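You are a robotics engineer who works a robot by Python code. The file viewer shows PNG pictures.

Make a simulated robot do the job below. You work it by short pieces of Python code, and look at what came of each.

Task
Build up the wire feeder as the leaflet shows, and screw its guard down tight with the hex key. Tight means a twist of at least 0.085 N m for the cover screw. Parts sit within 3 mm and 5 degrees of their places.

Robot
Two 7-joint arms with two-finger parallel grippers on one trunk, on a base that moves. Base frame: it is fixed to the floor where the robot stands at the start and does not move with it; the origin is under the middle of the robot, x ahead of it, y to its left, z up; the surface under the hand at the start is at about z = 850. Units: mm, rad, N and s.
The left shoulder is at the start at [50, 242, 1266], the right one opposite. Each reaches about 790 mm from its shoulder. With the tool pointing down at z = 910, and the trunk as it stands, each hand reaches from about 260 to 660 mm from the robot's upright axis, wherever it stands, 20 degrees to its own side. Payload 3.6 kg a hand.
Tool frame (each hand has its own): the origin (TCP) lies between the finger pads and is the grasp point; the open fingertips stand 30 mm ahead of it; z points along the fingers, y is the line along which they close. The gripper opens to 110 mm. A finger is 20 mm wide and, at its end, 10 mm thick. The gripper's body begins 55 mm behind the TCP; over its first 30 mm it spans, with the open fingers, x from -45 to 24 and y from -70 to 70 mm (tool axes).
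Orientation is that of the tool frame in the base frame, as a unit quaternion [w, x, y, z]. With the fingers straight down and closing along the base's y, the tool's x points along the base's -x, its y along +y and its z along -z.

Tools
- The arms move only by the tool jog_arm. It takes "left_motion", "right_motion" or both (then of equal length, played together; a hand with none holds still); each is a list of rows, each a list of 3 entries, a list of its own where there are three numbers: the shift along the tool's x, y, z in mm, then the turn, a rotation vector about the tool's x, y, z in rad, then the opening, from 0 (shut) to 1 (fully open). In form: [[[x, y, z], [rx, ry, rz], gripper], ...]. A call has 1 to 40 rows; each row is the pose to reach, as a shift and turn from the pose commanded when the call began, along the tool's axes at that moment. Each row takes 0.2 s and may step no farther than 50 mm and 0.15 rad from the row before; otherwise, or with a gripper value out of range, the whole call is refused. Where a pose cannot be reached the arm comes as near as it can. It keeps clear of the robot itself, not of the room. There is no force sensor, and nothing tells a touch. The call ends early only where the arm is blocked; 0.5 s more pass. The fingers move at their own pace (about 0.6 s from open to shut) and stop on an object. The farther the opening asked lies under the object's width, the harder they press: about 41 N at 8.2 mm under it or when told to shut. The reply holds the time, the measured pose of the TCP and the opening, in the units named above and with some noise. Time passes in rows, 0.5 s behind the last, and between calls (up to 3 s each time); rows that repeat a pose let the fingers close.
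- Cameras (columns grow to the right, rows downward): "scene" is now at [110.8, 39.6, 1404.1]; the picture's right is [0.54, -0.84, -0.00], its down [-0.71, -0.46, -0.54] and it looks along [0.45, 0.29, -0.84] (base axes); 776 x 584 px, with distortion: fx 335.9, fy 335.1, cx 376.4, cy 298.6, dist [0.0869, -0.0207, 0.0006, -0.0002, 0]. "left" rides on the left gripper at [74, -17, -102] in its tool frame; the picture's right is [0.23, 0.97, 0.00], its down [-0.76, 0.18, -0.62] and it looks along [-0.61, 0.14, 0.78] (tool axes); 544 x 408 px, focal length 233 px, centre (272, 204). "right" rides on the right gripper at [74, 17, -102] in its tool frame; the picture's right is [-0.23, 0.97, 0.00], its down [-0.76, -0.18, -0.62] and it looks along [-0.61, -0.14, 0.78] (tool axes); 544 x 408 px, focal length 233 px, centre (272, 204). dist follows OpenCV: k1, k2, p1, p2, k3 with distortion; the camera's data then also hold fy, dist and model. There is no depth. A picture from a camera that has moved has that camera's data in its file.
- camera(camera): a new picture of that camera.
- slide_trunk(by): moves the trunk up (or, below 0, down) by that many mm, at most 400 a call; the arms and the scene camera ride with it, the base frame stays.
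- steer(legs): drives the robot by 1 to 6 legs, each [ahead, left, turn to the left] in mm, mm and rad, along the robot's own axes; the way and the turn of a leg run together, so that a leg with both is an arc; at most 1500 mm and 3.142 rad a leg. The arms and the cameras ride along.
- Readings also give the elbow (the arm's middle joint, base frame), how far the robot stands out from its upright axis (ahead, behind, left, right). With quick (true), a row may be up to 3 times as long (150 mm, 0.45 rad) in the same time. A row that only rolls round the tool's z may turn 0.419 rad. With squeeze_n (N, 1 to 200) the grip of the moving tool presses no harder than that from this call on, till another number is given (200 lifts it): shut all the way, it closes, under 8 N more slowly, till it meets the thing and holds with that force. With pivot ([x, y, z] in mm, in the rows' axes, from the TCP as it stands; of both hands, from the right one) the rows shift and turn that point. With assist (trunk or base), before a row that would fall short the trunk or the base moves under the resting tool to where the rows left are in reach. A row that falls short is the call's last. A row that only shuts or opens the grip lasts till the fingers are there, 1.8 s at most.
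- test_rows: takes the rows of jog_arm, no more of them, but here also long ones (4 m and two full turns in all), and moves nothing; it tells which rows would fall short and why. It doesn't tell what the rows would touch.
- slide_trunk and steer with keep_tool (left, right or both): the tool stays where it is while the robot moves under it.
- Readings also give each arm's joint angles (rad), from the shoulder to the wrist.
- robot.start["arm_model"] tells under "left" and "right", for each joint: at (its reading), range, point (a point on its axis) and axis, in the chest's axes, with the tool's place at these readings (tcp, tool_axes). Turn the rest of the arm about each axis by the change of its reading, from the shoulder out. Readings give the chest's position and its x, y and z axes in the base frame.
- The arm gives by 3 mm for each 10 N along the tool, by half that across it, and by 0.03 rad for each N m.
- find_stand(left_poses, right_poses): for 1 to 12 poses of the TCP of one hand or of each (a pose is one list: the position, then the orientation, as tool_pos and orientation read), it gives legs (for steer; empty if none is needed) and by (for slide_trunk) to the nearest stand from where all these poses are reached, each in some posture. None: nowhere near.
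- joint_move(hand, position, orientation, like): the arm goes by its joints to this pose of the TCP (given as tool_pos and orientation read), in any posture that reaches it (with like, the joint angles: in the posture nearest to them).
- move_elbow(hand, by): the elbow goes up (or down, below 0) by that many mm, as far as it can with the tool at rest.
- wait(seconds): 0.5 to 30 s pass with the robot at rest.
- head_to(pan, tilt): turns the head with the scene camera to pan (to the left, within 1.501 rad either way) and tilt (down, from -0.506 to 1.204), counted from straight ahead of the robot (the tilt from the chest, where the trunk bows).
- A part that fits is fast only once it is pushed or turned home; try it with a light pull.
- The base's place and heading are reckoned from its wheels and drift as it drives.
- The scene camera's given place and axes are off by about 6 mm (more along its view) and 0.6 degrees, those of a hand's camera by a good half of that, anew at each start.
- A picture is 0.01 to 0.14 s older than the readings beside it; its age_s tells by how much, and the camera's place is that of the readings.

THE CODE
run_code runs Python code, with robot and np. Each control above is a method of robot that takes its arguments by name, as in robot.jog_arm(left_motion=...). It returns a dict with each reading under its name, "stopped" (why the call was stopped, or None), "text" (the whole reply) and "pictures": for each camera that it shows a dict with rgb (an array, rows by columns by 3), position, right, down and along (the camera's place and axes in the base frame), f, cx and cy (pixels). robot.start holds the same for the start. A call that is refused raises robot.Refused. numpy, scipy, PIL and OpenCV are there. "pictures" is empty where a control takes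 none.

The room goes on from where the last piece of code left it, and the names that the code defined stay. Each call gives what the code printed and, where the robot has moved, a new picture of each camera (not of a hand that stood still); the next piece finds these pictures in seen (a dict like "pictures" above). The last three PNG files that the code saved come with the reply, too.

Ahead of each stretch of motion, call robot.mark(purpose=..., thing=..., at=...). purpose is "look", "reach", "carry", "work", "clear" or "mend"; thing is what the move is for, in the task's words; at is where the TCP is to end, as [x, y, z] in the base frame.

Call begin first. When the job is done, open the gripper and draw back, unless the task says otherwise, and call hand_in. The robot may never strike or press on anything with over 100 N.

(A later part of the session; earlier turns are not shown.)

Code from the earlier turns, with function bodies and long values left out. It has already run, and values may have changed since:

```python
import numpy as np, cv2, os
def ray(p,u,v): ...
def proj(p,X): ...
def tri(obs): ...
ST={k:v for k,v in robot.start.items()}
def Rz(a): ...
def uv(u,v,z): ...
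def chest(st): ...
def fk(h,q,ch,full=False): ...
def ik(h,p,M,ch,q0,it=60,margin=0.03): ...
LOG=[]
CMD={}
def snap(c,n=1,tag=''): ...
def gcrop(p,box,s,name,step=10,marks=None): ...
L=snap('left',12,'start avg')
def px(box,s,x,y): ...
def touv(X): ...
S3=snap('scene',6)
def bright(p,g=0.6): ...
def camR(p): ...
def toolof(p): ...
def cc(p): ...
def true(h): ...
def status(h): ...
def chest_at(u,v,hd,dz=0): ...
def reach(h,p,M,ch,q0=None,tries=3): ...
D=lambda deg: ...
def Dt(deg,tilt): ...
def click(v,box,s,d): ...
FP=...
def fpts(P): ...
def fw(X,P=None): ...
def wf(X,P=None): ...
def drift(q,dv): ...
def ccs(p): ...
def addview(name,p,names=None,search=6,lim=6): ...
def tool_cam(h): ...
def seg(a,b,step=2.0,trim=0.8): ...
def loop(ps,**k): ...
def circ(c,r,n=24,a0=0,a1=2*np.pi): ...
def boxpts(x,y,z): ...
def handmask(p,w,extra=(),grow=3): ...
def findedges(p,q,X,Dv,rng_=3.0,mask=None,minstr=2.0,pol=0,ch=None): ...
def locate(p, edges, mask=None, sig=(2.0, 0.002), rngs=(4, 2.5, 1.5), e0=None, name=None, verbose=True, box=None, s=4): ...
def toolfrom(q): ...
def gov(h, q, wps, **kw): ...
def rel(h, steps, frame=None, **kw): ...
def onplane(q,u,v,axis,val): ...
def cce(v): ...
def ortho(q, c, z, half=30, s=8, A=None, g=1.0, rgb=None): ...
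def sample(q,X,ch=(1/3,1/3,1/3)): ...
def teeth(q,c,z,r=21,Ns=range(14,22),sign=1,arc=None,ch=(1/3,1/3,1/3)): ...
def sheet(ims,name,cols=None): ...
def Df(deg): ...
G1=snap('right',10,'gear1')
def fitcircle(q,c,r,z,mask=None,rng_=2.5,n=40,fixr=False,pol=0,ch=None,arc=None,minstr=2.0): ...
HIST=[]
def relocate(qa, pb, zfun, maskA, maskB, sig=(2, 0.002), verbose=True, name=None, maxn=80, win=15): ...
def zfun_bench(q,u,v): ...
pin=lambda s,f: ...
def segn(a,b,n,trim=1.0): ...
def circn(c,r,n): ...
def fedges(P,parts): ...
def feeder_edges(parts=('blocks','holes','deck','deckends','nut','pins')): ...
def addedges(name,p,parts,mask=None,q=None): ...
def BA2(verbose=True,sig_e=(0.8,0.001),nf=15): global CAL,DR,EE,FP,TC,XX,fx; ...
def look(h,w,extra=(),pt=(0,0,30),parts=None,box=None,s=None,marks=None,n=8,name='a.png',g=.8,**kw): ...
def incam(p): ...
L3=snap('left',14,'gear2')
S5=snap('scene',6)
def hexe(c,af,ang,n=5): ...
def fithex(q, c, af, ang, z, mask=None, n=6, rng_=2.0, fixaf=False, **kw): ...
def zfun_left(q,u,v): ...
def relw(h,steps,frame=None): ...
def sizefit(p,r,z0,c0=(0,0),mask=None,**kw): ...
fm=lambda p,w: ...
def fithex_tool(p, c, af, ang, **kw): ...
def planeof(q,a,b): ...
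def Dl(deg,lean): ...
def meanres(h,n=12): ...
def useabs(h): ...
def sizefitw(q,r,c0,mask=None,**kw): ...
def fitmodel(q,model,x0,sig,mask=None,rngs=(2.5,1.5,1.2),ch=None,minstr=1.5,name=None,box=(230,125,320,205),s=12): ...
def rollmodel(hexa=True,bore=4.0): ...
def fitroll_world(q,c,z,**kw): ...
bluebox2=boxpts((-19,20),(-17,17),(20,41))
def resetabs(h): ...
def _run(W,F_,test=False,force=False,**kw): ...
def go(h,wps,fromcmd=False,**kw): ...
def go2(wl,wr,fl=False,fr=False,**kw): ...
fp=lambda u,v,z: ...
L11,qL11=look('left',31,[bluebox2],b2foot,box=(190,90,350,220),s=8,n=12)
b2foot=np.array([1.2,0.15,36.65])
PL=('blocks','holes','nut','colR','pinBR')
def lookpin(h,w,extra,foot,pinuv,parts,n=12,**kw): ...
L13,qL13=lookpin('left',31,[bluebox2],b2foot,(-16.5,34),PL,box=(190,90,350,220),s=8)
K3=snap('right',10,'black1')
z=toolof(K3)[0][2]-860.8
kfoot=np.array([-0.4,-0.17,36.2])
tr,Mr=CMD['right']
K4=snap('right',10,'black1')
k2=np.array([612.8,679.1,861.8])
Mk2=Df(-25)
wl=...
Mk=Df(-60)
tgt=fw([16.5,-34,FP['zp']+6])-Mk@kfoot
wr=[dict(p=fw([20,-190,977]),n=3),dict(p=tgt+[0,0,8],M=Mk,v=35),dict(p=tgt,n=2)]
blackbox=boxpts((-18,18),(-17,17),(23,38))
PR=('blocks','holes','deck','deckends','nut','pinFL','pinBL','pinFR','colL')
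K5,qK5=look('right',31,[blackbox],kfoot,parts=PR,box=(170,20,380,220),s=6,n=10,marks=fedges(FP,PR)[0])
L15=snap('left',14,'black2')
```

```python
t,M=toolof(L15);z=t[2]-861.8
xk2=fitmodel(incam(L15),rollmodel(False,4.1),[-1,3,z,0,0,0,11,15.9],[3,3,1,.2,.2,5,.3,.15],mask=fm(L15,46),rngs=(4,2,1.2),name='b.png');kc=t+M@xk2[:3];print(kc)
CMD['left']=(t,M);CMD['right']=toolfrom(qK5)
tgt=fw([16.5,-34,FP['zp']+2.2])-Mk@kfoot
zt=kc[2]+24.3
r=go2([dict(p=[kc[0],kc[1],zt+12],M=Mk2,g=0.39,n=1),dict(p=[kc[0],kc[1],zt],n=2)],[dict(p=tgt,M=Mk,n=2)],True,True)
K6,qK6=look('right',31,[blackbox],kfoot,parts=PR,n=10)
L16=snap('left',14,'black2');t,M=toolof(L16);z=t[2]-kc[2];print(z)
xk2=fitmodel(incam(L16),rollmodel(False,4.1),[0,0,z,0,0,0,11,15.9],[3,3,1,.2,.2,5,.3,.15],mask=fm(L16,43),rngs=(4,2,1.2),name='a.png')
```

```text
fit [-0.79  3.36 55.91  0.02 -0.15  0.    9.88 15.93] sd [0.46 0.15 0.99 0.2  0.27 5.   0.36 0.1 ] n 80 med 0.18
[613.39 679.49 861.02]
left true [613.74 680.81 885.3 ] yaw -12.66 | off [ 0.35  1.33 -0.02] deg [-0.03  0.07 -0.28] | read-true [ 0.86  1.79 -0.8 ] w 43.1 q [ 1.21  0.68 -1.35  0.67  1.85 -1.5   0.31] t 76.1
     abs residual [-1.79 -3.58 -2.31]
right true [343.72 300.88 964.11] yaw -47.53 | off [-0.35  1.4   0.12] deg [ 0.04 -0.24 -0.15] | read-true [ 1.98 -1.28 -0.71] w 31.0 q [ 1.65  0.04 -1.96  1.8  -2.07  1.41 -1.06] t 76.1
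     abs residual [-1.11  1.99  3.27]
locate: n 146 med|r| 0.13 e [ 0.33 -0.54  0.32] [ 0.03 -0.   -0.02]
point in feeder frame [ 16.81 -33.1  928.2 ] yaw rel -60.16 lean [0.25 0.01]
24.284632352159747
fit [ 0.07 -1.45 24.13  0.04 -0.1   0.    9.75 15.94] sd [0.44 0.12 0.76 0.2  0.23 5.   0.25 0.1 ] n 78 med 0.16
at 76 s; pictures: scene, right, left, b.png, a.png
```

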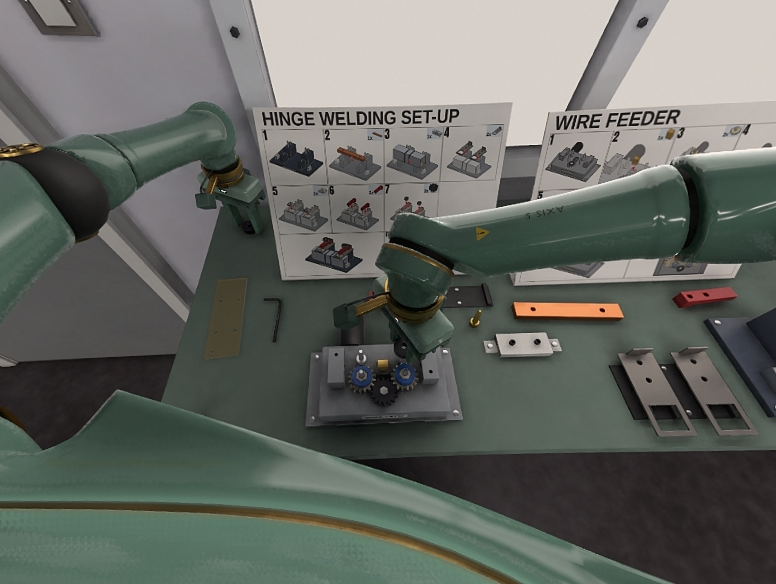

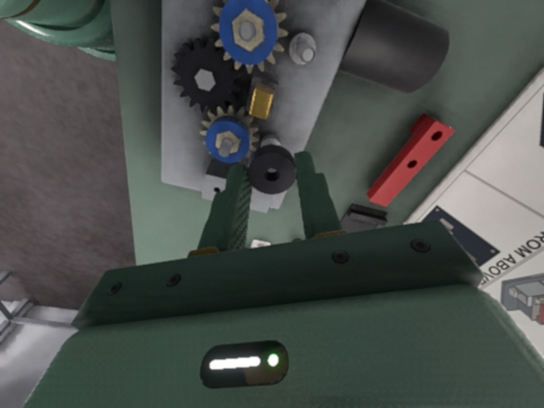

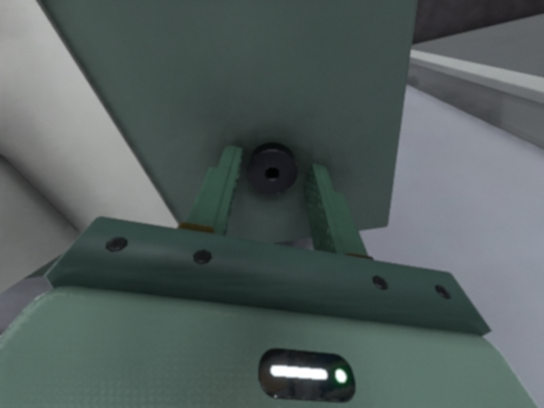

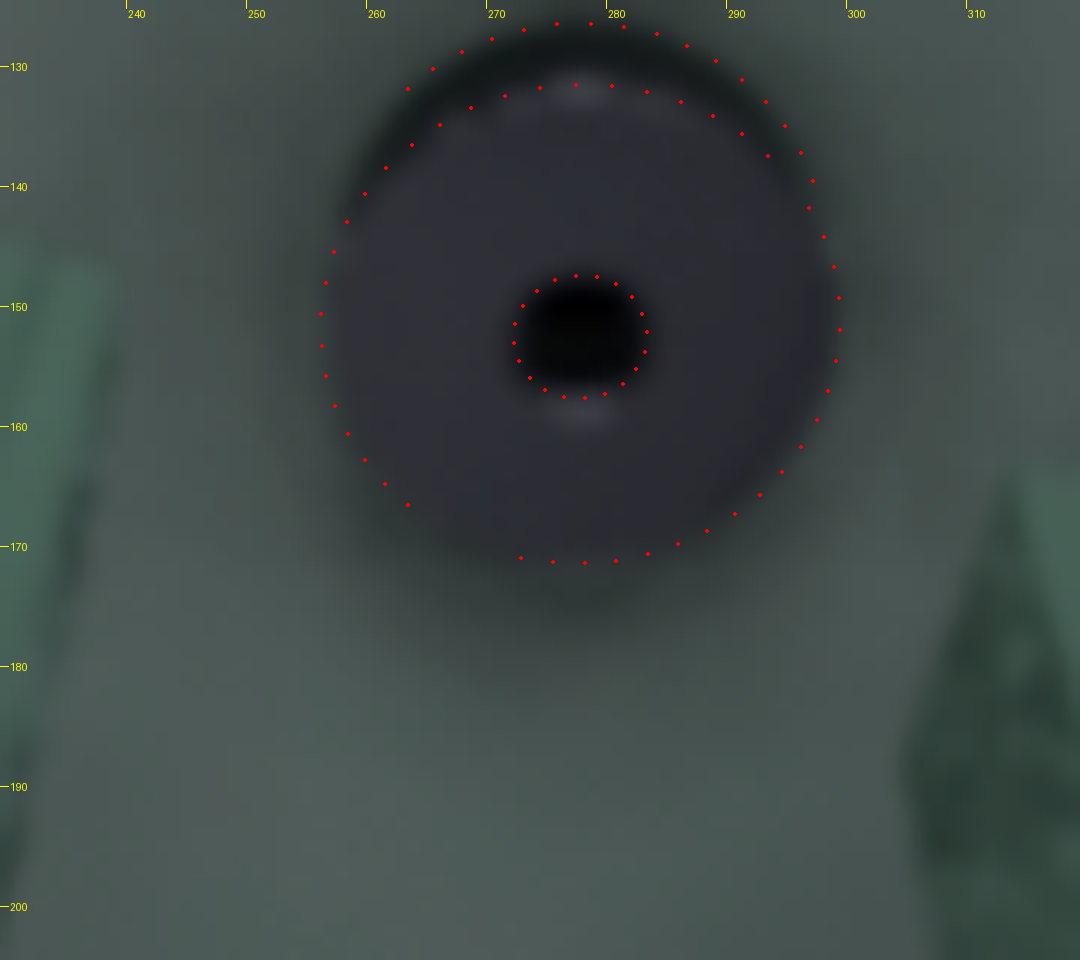

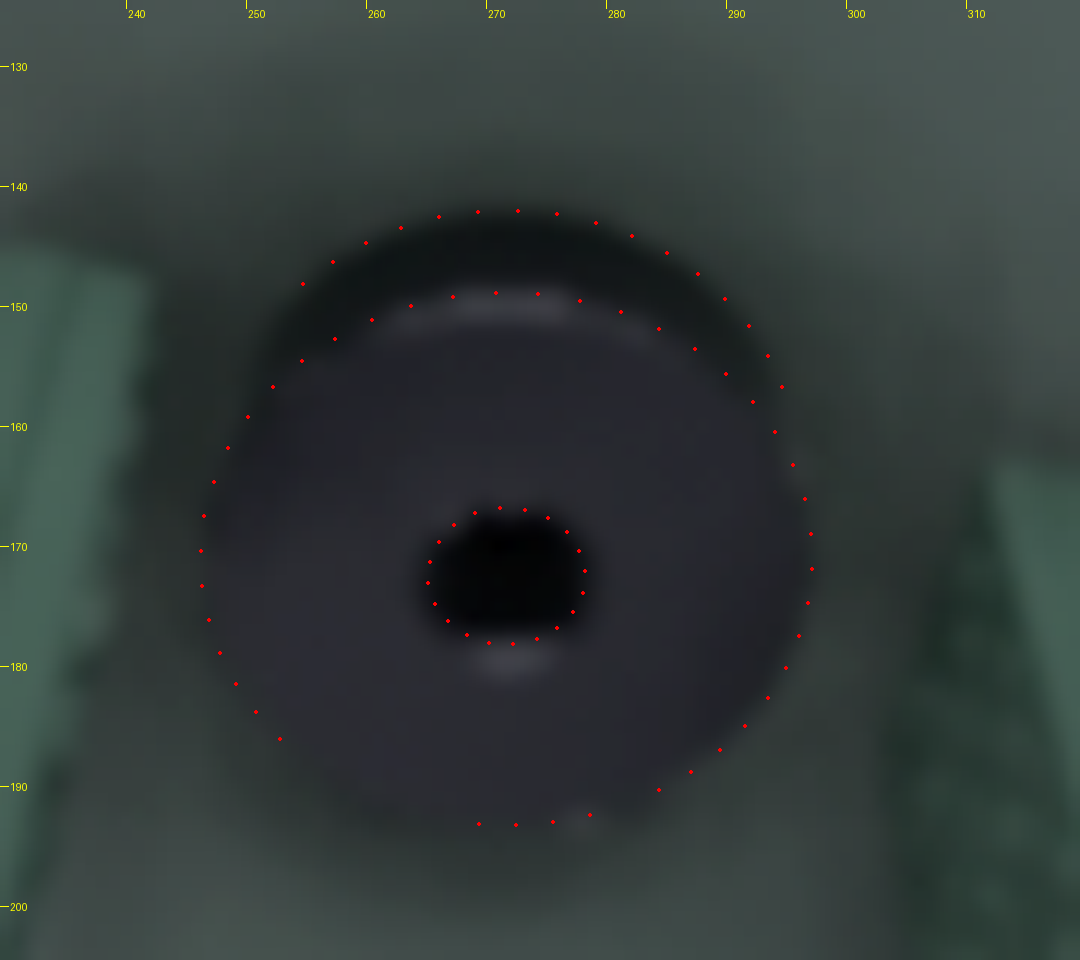

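```python
dl=Rz(-FP['a'])@Mk2@np.array([0,-1.0,0])
r=go2(relw('left',[dict(d=dl,g=0.33,n=1),dict(d=dl,g=0,n=1)]),relw('right',[dict(d=(-0.3,-0.8,-1),n=1),dict(d=(-0.3,-0.8,-8),n=2)]),True,True,squeeze_n=20)
K7,qK7=look('right',31,[blackbox],kfoot,parts=PR,n=10,box=(190,90,350,220),s=8)
xk=fitmodel(incam(K7),rollmodel(False,4.3),[-.4,0,25.2,0,0,0,11,16.0],[3,3,.6,.2,2,5,.5,.05],mask=fm(K7,32),rngs=(3,2,1.2))
L17=snap('left',14,'black2');t,M=toolof(L17);z=t[2]-kc[2];print(z)
xk2=fitmodel(incam(L17),rollmodel(False,4.1),[0,0,z,0,0,0,10.5,15.9],[3,3,1,.2,2,5,.5,.15],mask=fm(L17,32),rngs=(3,2,1.2),name='b.png')
```

```text
left true [614.08 680.66 885.88] yaw -12.65 | off [0.9  2.15 0.57] deg [-0.06  0.16 -0.28] | read-true [ 0.02 -0.36  0.12] w 31.0 q [ 1.21  0.68 -1.35  0.67  1.85 -1.51  0.32] t 77.2
     abs residual [-1.23 -2.76 -1.72]
right true [344.76 300.29 954.35] yaw -47.55 | off [ 0.8   1.66 -1.65] deg [-0.   -0.23 -0.17] | read-true [ 0.14 -0.09 -0.45] w 31.0 q [ 1.64  0.04 -1.97  1.78 -2.08  1.4  -1.06] t 77.2
     abs residual [0.02 2.27 1.5 ]
locate: n 151 med|r| 0.14 e [-0.69 -0.7   0.98] [0.01 0.01 0.  ]
point in feeder frame [ 16.65 -33.88 919.11] yaw rel -60.17 lean [ 0.22 -0.03]
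fit [-0.69 -0.35 25.19  0.04 -0.36  0.   11.94 15.73] sd [0.36 0.12 0.58 0.2  0.81 5.   0.42 0.11] n 69 med 0.26
24.866242811269558
fit [-0.48 -0.09 24.51 -0.04 -1.85  0.   10.23 15.95] sd [0.47 0.14 0.83 0.2  0.79 5.   0.4  0.11] n 57 med 0.15
at 77 s; pictures: scene, right, left, a.png, b.png
```

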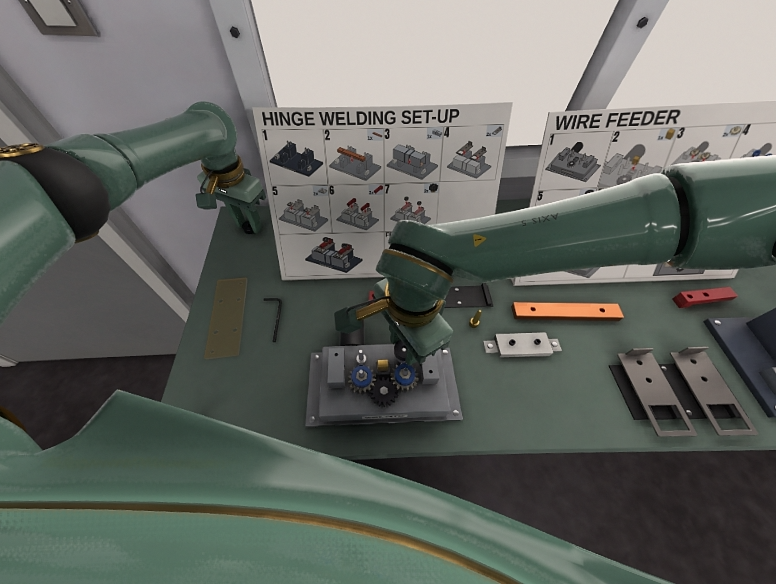

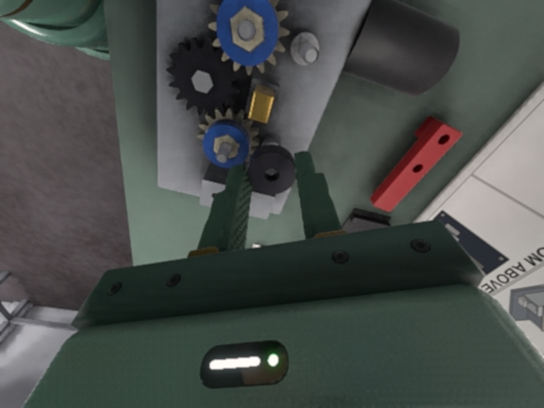

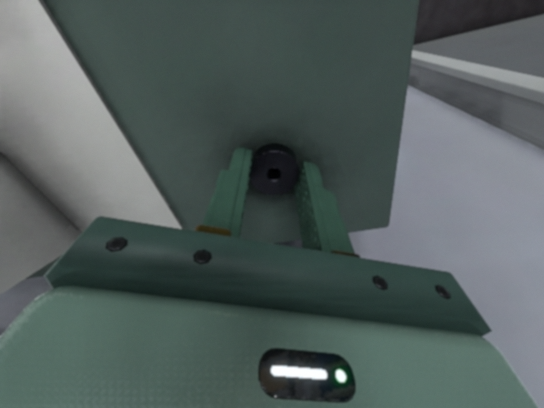

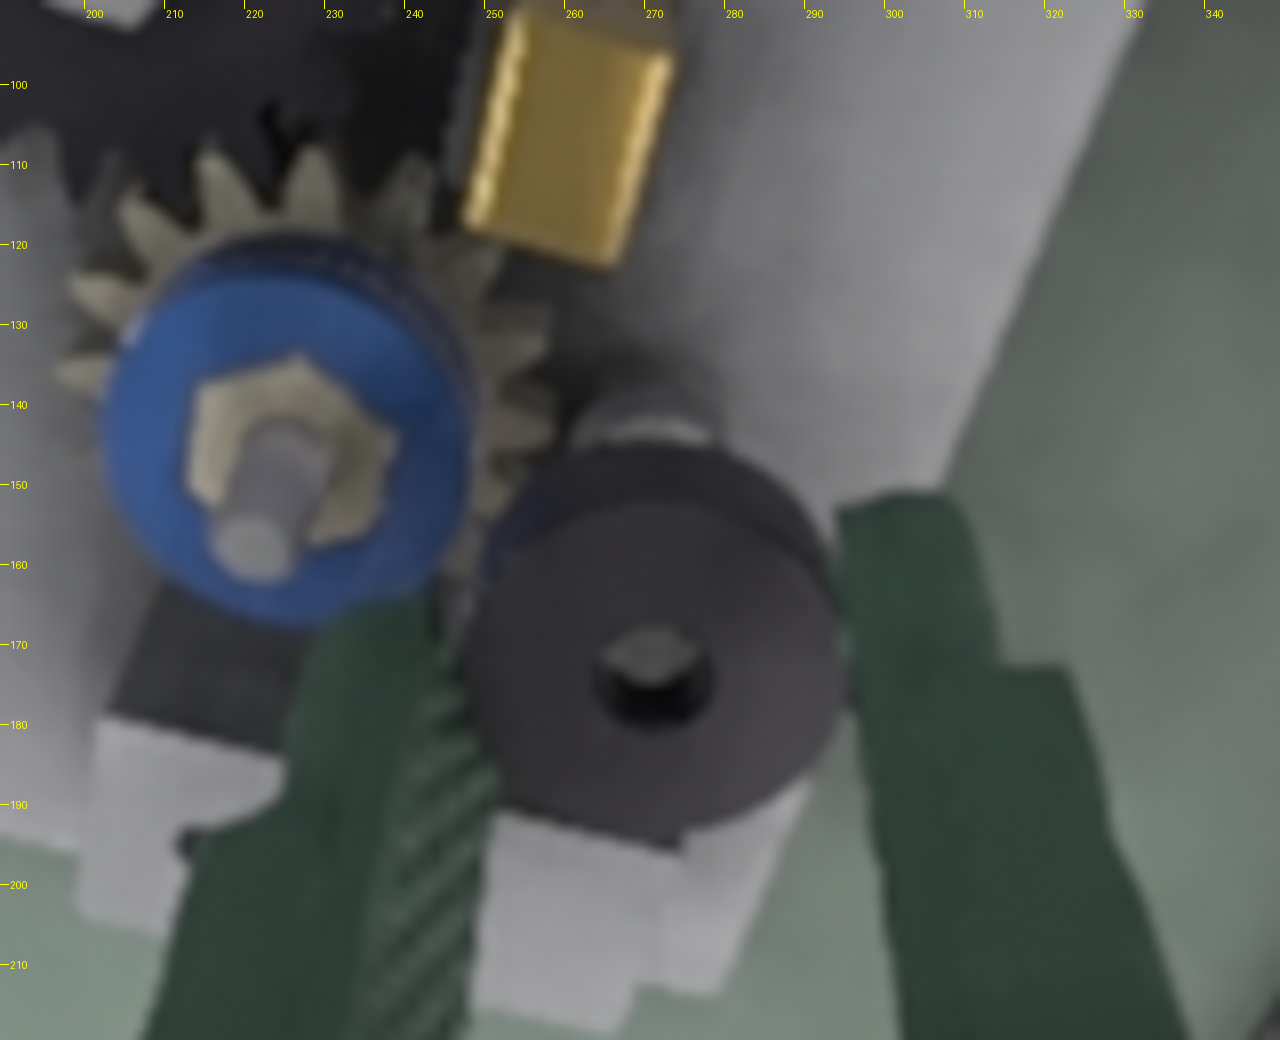

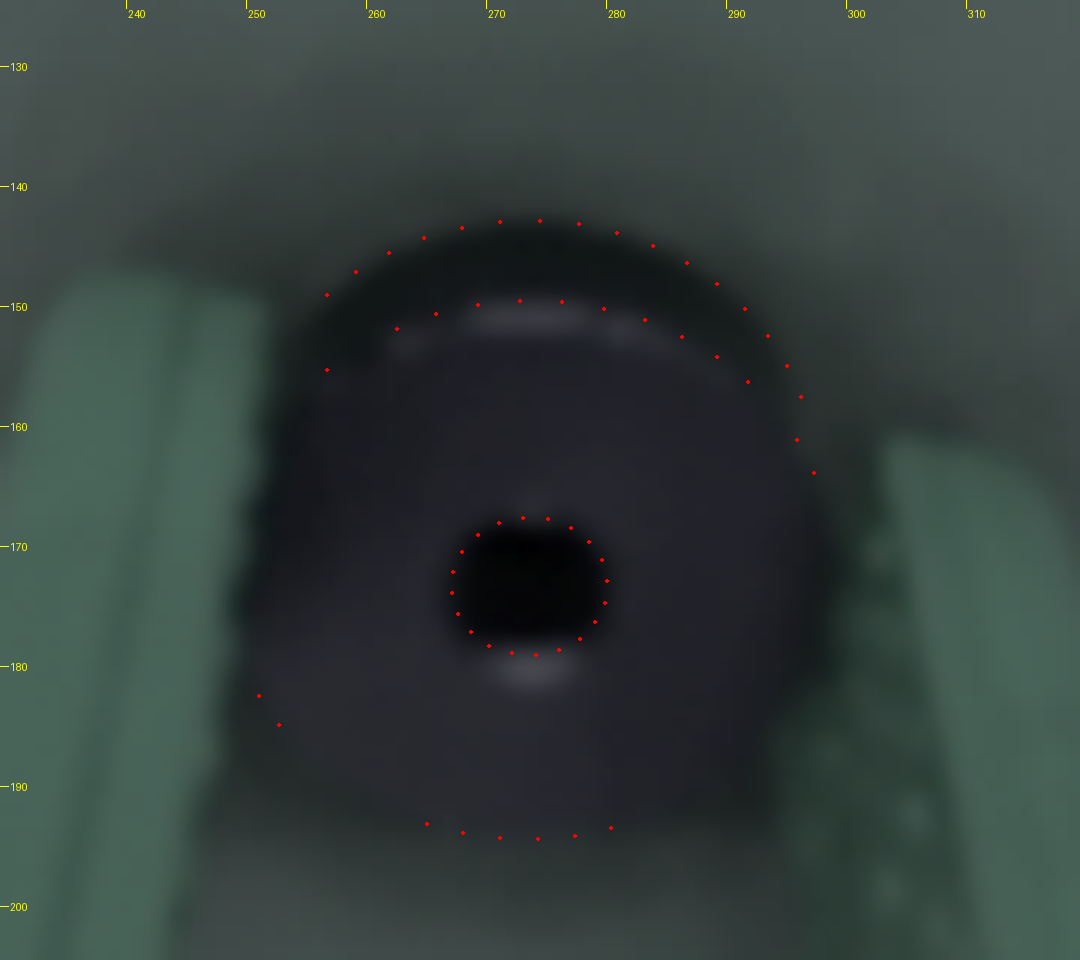

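```python
useabs('left');tl,Ml=true('left');CMD['left']=(tl,Ml)
wl=[dict(p=tl+uv(0,3,15),n=1),dict(p=tl+uv(-10,20,50),n=1),dict(p=uv(640,550,965),n=3),dict(p=fw([80,225,980]),M=Df(-50),v=42)]
wr=relw('right',[dict(d=(-0.1,-0.1,-14),n=3),dict(d=(-0.1,-0.1,-14),n=1),dict(d=(-0.1,-0.1,-14),g=0.28,n=1),dict(d=(-0.1,-0.1,-14),g=0.325,n=1),dict(d=(-0.1,-0.1,-14),g=0.325,n=2),dict(d=(0,0,0),n=1),dict(d=(0,0,25),g=0.36,n=1)])
robot.mark(purpose='carry',thing='first black roll (right hand sets it home); left hand lifts the second',at=[float(a) for a in fw([16.5,-34,941])])
r=go2(wl,wr,True,True)
PK1,qPK1=look('right',40,parts=PR,n=10,box=(170,20,380,220),s=6)
L18=snap('left',14,'black2')
xk2=fitmodel(incam(L18),rollmodel(False,4.1),[0,0,24.7,0,0,0,11,15.9],[3,3,.7,.2,2,5,.5,.15],mask=fm(L18,32),rngs=(3,2,1.2),name='b.png')
```

```text
left true [346.39 564.38 982.23] yaw -37.13 | off [-3.2  -1.3   2.23] deg [-0.04 -0.18  0.25] | read-true [ 0.81  2.52 -1.23] w 31.1 q [ 1.2   1.32 -1.47  2.36  1.76 -1.69  1.05] t 79.8
     abs residual [-3.83 -4.07  2.19]
right true [344.65 300.57 979.87] yaw -47.54 | off [ 0.7   1.94 -1.13] deg [ 0.04 -0.33 -0.16] | read-true [ 1.45 -0.47 -0.57] w 39.8 q [ 1.7   0.05 -1.93  1.82 -2.04  1.43 -1.07] t 79.8
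     abs residual [0.01 2.48 2.02]
locate: n 177 med|r| 0.15 e [-0.46  0.05  1.21] [ 0.04 -0.    0.04]
point in feeder frame [ 17.07 -32.39 951.03] yaw rel -60.12 lean [0.34 0.01]
fit [-0.61 -0.02 24.26 -0.07 -1.19 -0.   10.94 15.66] sd [0.48 0.13 0.82 0.21 0.57 5.   0.31 0.12] n 69 med 0.15
at 80 s; pictures: scene, right, left, a.png, b.png
```

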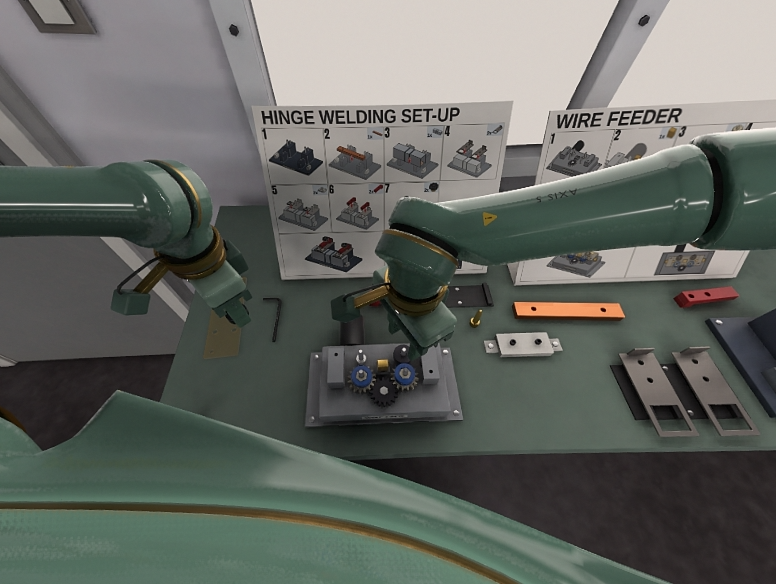

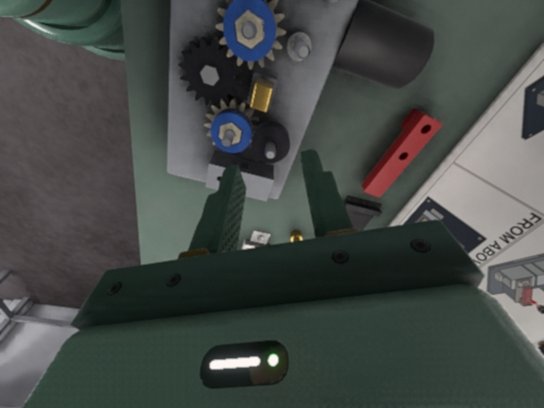

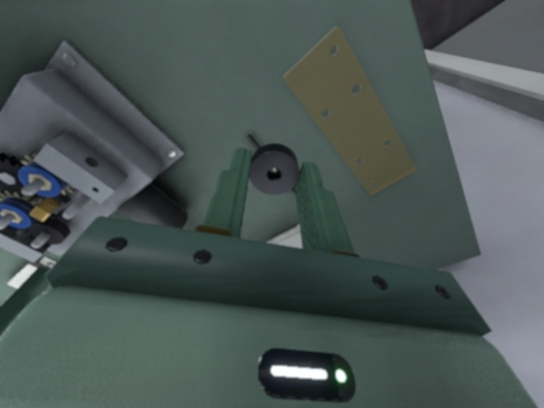

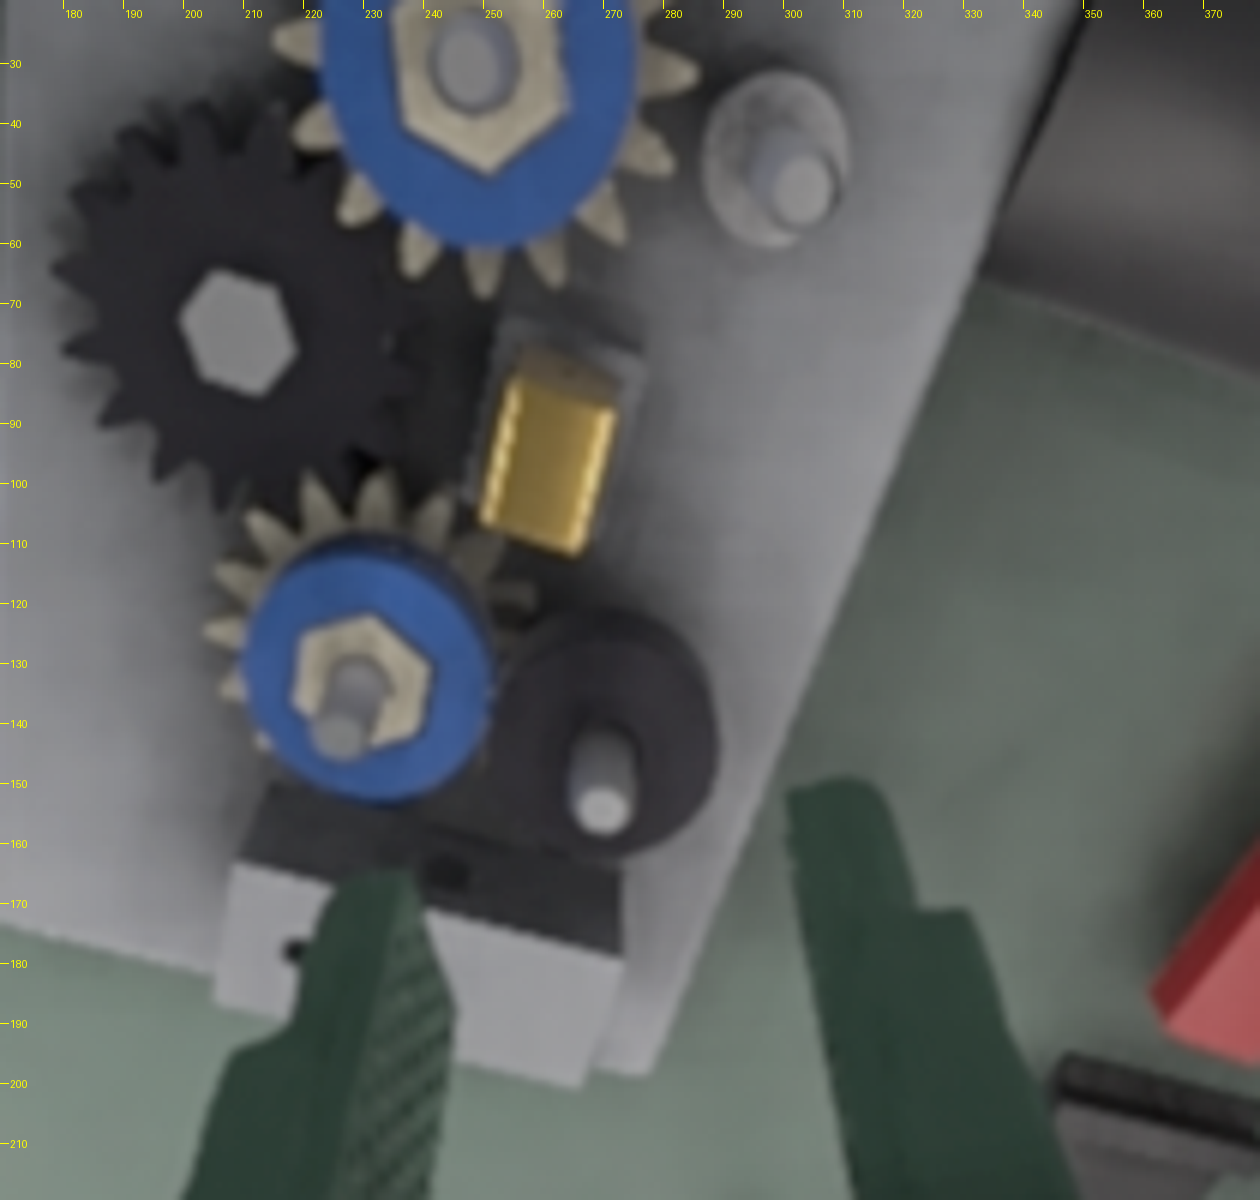

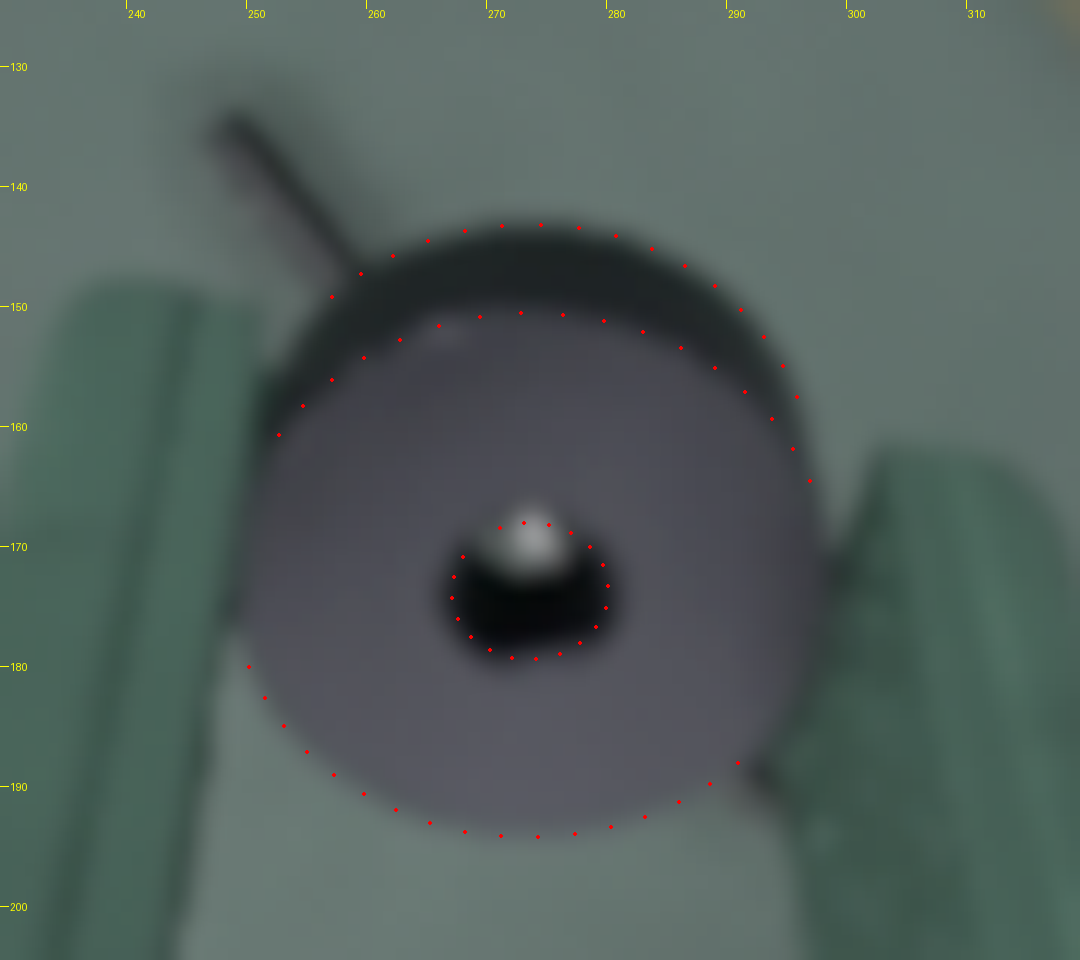

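```python
print(fitroll_world(qPK1,(16.5,-34),909.1))
obsA=[(cce('G1'),*px((340,50),7,1324,325)),(cce('S2'),*px((450,320),8,506,94)),(cce('SL'),*px((185,460),8,107,211)),(cce('S3'),*px((240,240),4.2,446,172))]
tipA,e=tri(obsA);print(tipA,touv(tipA),wf(tipA),e)
def cylsil(cam,c0,axis,s,r,n):
    # silhouette points of a body of revolution: stations s along the axis with radii r
    axis=np.array(axis,float)/np.linalg.norm(axis);C=np.array(c0)+np.outer(s,axis);out=[]
    for sg in(1,-1):
        v=cam-C;v-=np.outer(v@axis,axis);dist=np.linalg.norm(v,axis=1)[:,None];v/=dist;w=np.cross(axis,v)*sg;rr=np.array(r,float).reshape(-1,1)
        out.append(C+rr*(w*np.sqrt(1-(rr/dist)**2)+v*rr/dist))
    return np.concatenate(out)
def ring(c,axis,r,n=24):
    axis=np.array(axis,float)/np.linalg.norm(axis);a=np.cross(axis,[0.3,0.5,0.81]);a/=np.linalg.norm(a);b=np.cross(axis,a);t=np.linspace(0,2*np.pi,n,endpoint=False)
    return np.array(c)+r*(np.outer(np.cos(t),a)+np.outer(np.sin(t),b)),np.outer(-np.sin(t),a)+np.outer(np.cos(t),b)
GD=dict(L=tipA[2]-850,hh=8,rh=8,rs=4.5,rt=2,lc=8)
def guidepts(cam,tip,ax,G=None):
    G=G or GD;ax=np.array(ax,float)/np.linalg.norm(ax);b=np.array(tip)-ax*G['L']
    return np.r_[ring(tip,ax,G['rt'],10)[0],ring(b+ax*G['hh'],ax,G['rh'])[0],ring(b,ax,G['rh'])[0],cylsil(cam,b,ax,np.linspace(G['hh'],G['L']-G['lc'],10),[G['rs']]*10,0),cylsil(cam,b,ax,np.linspace(G['L']-G['lc'],G['L'],5),np.linspace(G['rs'],G['rt'],5),0)]
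q=cce('G1');gcrop(bright(G1,.7),(440,50,544,115),13,'a.png',marks=proj(q,guidepts(q['position'],tipA,[0,0,1])))
q=locate(L11,feeder_edges(PL),None,verbose=False) if False else None
L11a=[p for p in LOG if p['cam']=='left' and p['tag']=='look' and abs(p['position'][1]-toolof(p)[0][1])>0 and abs(toolof(p)[0][1]-455.6)<1][0]
qa=locate(L11a,feeder_edges(('blockL','holeL','nut','deck','deckends')),handmask(L11a,31,[bluebox2]),sig=(2,.001))
hl=onplane(qa,*px((190,90),8,293,388),1,85.1);print('left hole',hl,onplane(qa,*px((190,90),8,252,365),1,85.1),onplane(qa,*px((190,90),8,335,412),1,85.1))
gcrop(bright(L11a,.7),(200,115,255,160),20,'b.png',marks=proj(qa,fw(ring([0,85.1,hl[2]],[0,1,0],4.7)[0])))
```

```text
(array([ 16.57, -33.92, 909.1 ]), np.float64(15.740484249686956), 32, 0.1484492753662714)
[454.89 175.74 898.5 ] [482.76  68.91 898.5 ] [  97.55 -178.52  898.5 ] [0.1, 0.2, 0.6, 0.9]
locate: n 117 med|r| 0.16 e [ 1.1  -1.47  2.19] [ 0.41 -0.    0.04]
left hole [  0.19  85.1  903.33] [ -4.47  85.1  903.37] [  5.07  85.1  903.35]
at 80 s; pictures: a.png, b.png
```

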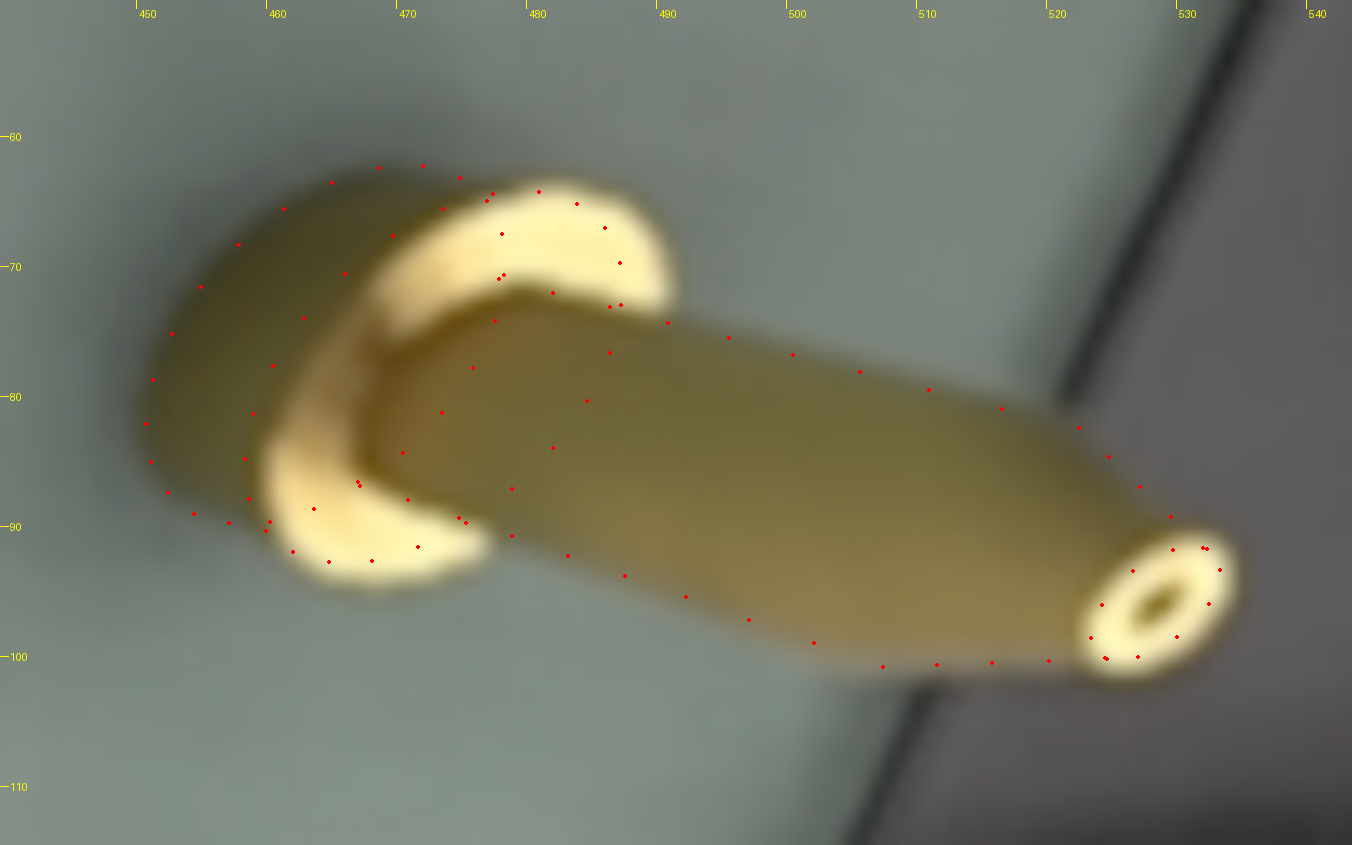

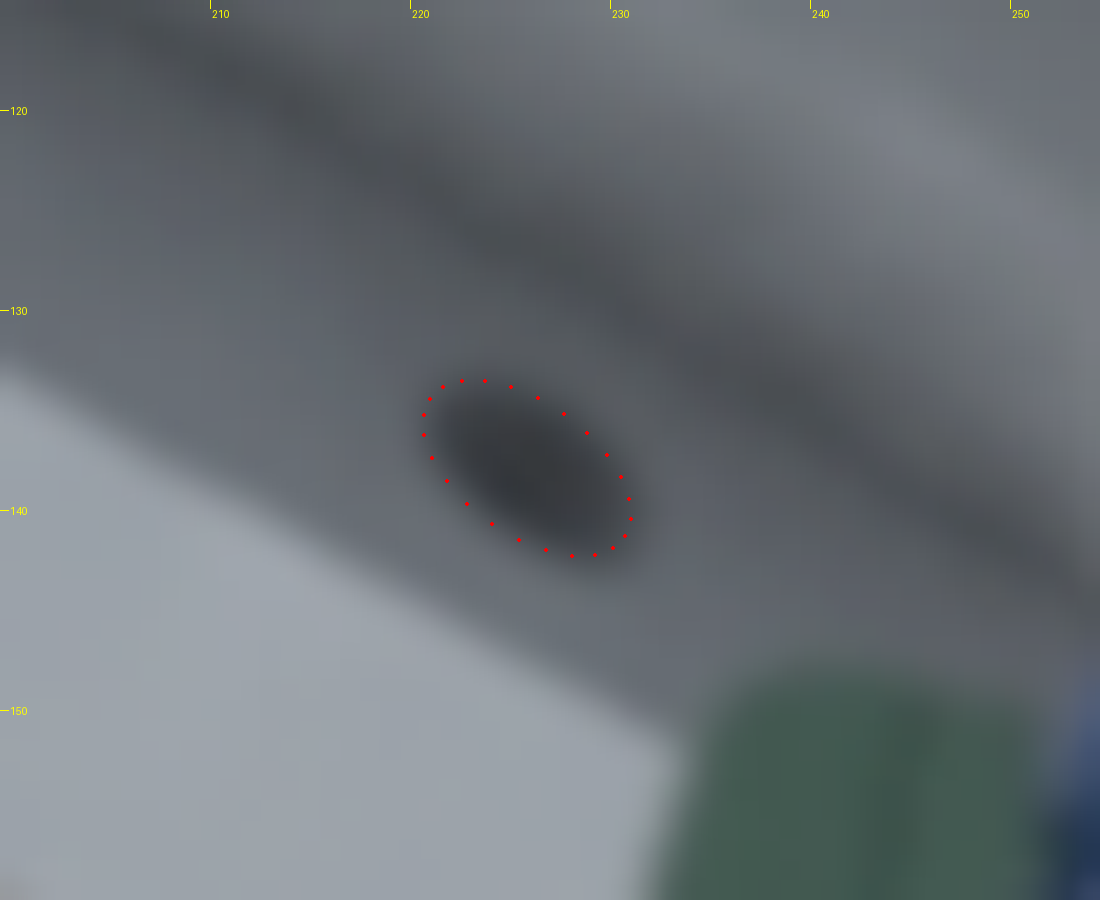

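```python
GD=dict(L=48.3,hh=10,rh=8,rs=4.5,rt=2,lc=8)
q5=cc(S5);t,M=toolof(L3)
for a in [(692,633),(668,652),(595,493),(652,540)]:
    o,dv=ray(q5,*px((120,90),6,*a));o=M.T@(o-t);dv=M.T@dv;print([np.round(o+dv*(y-o[1])/dv[1],0) for y in(-20,0,20)])
obsB=[(cce('S'),*px((120,150),8,119,987)),(cce('L'),1490/3,108/3)]
gcrop(bright(L,.8),(455,15,510,55),14,'a.png');gcrop(bright(S3,.8),(20,330,75,370),14,'b.png')
def gpose(base,yaw,lean,corner,back=1.5,up=1.8):
    # tool pose with its lower fingertip corner 'up' above the guide's foot and 'back' past its axis
    M=Dl(yaw,lean);f=M[:,2]*[1,1,0];f/=np.linalg.norm(f);return np.array(base)+f*back+[0,0,up]-M@[corner,0,30],M
baseA=np.r_[tipA[:2],850.0];pA,MA=gpose(baseA,-90,62,-9.1)
baseB=uv(323.6,545,850.3);pB,MB=gpose(baseB,-90,-78,9.1)
ch=chest(ST)
for nm,h,p,M in [('pickA','right',pA,MA),('insA','right',fw([0,-110,903])-Dl(-90,-28)@[0,0,25],Dl(-90,-28)),('pushA','right',fw([0,-110,927]),Dl(-90,0)),('pickB','left',pB,MB),('insB','left',fw([0,110,903])-Dl(-90,12)@[0,0,25],Dl(-90,12)),('preB','left',fw([0,135,903])-Dl(-90,12)@[0,0,25],Dl(-90,12)),('pushB','left',fw([0,115,927]),Dl(-90,0))]:
    q,e=ik(h,p,M,ch,ST[h+'_joint angles'],margin=0.0);print(nm,round(e*300,1),q,'elbow',touv(fk(h,q,ch,True)[2][3]))
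```

```text
[array([-44., -20., -65.]), array([-49.,   0., -50.]), array([-55.,  20., -34.])]
[array([-35., -20., -63.]), array([-40.,   0., -47.]), array([-45.,  20., -32.])]
[array([ -35.,  -20., -117.]), array([ -41.,    0., -103.]), array([-46.,  20., -89.])]
[array([-44., -20., -97.]), array([-50.,   0., -83.]), array([-55.,  20., -69.])]
pickA 0.0 [ 1.07  0.45 -1.54  0.91 -1.07  1.41 -2.35] elbow [ 231.65 -137.52 1108.26]
insA 0.0 [ 1.68 -0.14 -2.19  1.73 -2.2   1.73 -0.56] elbow [ 348.49    6.66 1261.41]
pushA 0.0 [ 1.58  0.28 -2.    1.93 -2.21  1.39 -0.6 ] elbow [ 303.91 -113.66 1234.36]
pickB 0.0 [ 0.05  1.42 -1.44  1.6  -0.07  1.37 -0.35] elbow [ 306.09  788.57 1193.71]
insB 0.1 [ 1.18  0.67 -1.68  2.27  1.82 -2.1   1.12] elbow [ 477.81  586.26 1146.8 ]
preB 0.0 [ 1.16  0.76 -1.68  2.32  1.78 -2.09  1.08] elbow [ 469.8   613.3  1150.42]
pushB 0.0 [ 1.1   0.86 -1.62  2.38  1.55 -1.83  0.89] elbow [ 455.4   642.53 1149.57]
at 80 s; pictures: a.png, b.png
```

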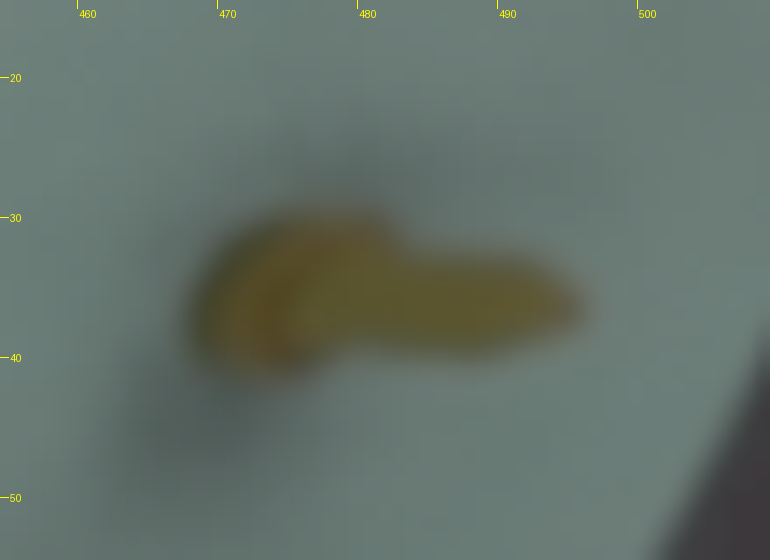

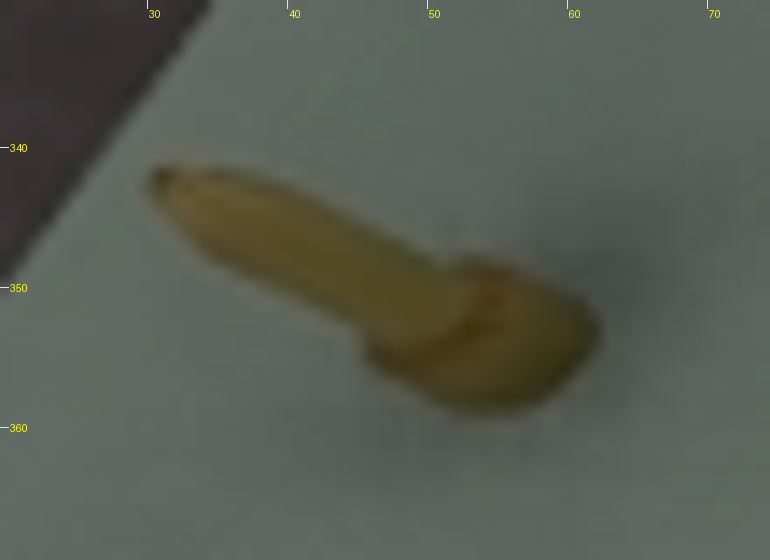

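```python
from PIL import Image
ps=snap('scene',6);pl=snap('left',6);pr=snap('right',6)
Image.fromarray(ps['rgb']).resize((1552,1168),Image.LANCZOS).save('s.png')
Image.fromarray(pl['rgb']).resize((1088,816),Image.LANCZOS).save('l.png')
Image.fromarray(pr['rgb']).resize((1088,816),Image.LANCZOS).save('r.png')
status('left');status('right')
```

```text
left true [346.39 564.38 982.23] yaw -37.13 | off [-3.2  -1.3   2.23] deg [-0.04 -0.18  0.25] | read-true [ 0.81  2.52 -1.23] w 31.1 q [ 1.2   1.32 -1.47  2.36  1.76 -1.69  1.05] t 79.8
right true [344.65 300.57 979.87] yaw -47.54 | off [ 0.7   1.94 -1.13] deg [ 0.04 -0.33 -0.16] | read-true [ 1.45 -0.47 -0.57] w 39.8 q [ 1.7   0.05 -1.93  1.82 -2.04  1.43 -1.07] t 79.8
at 80 s; pictures: s.png, l.png, r.png
```

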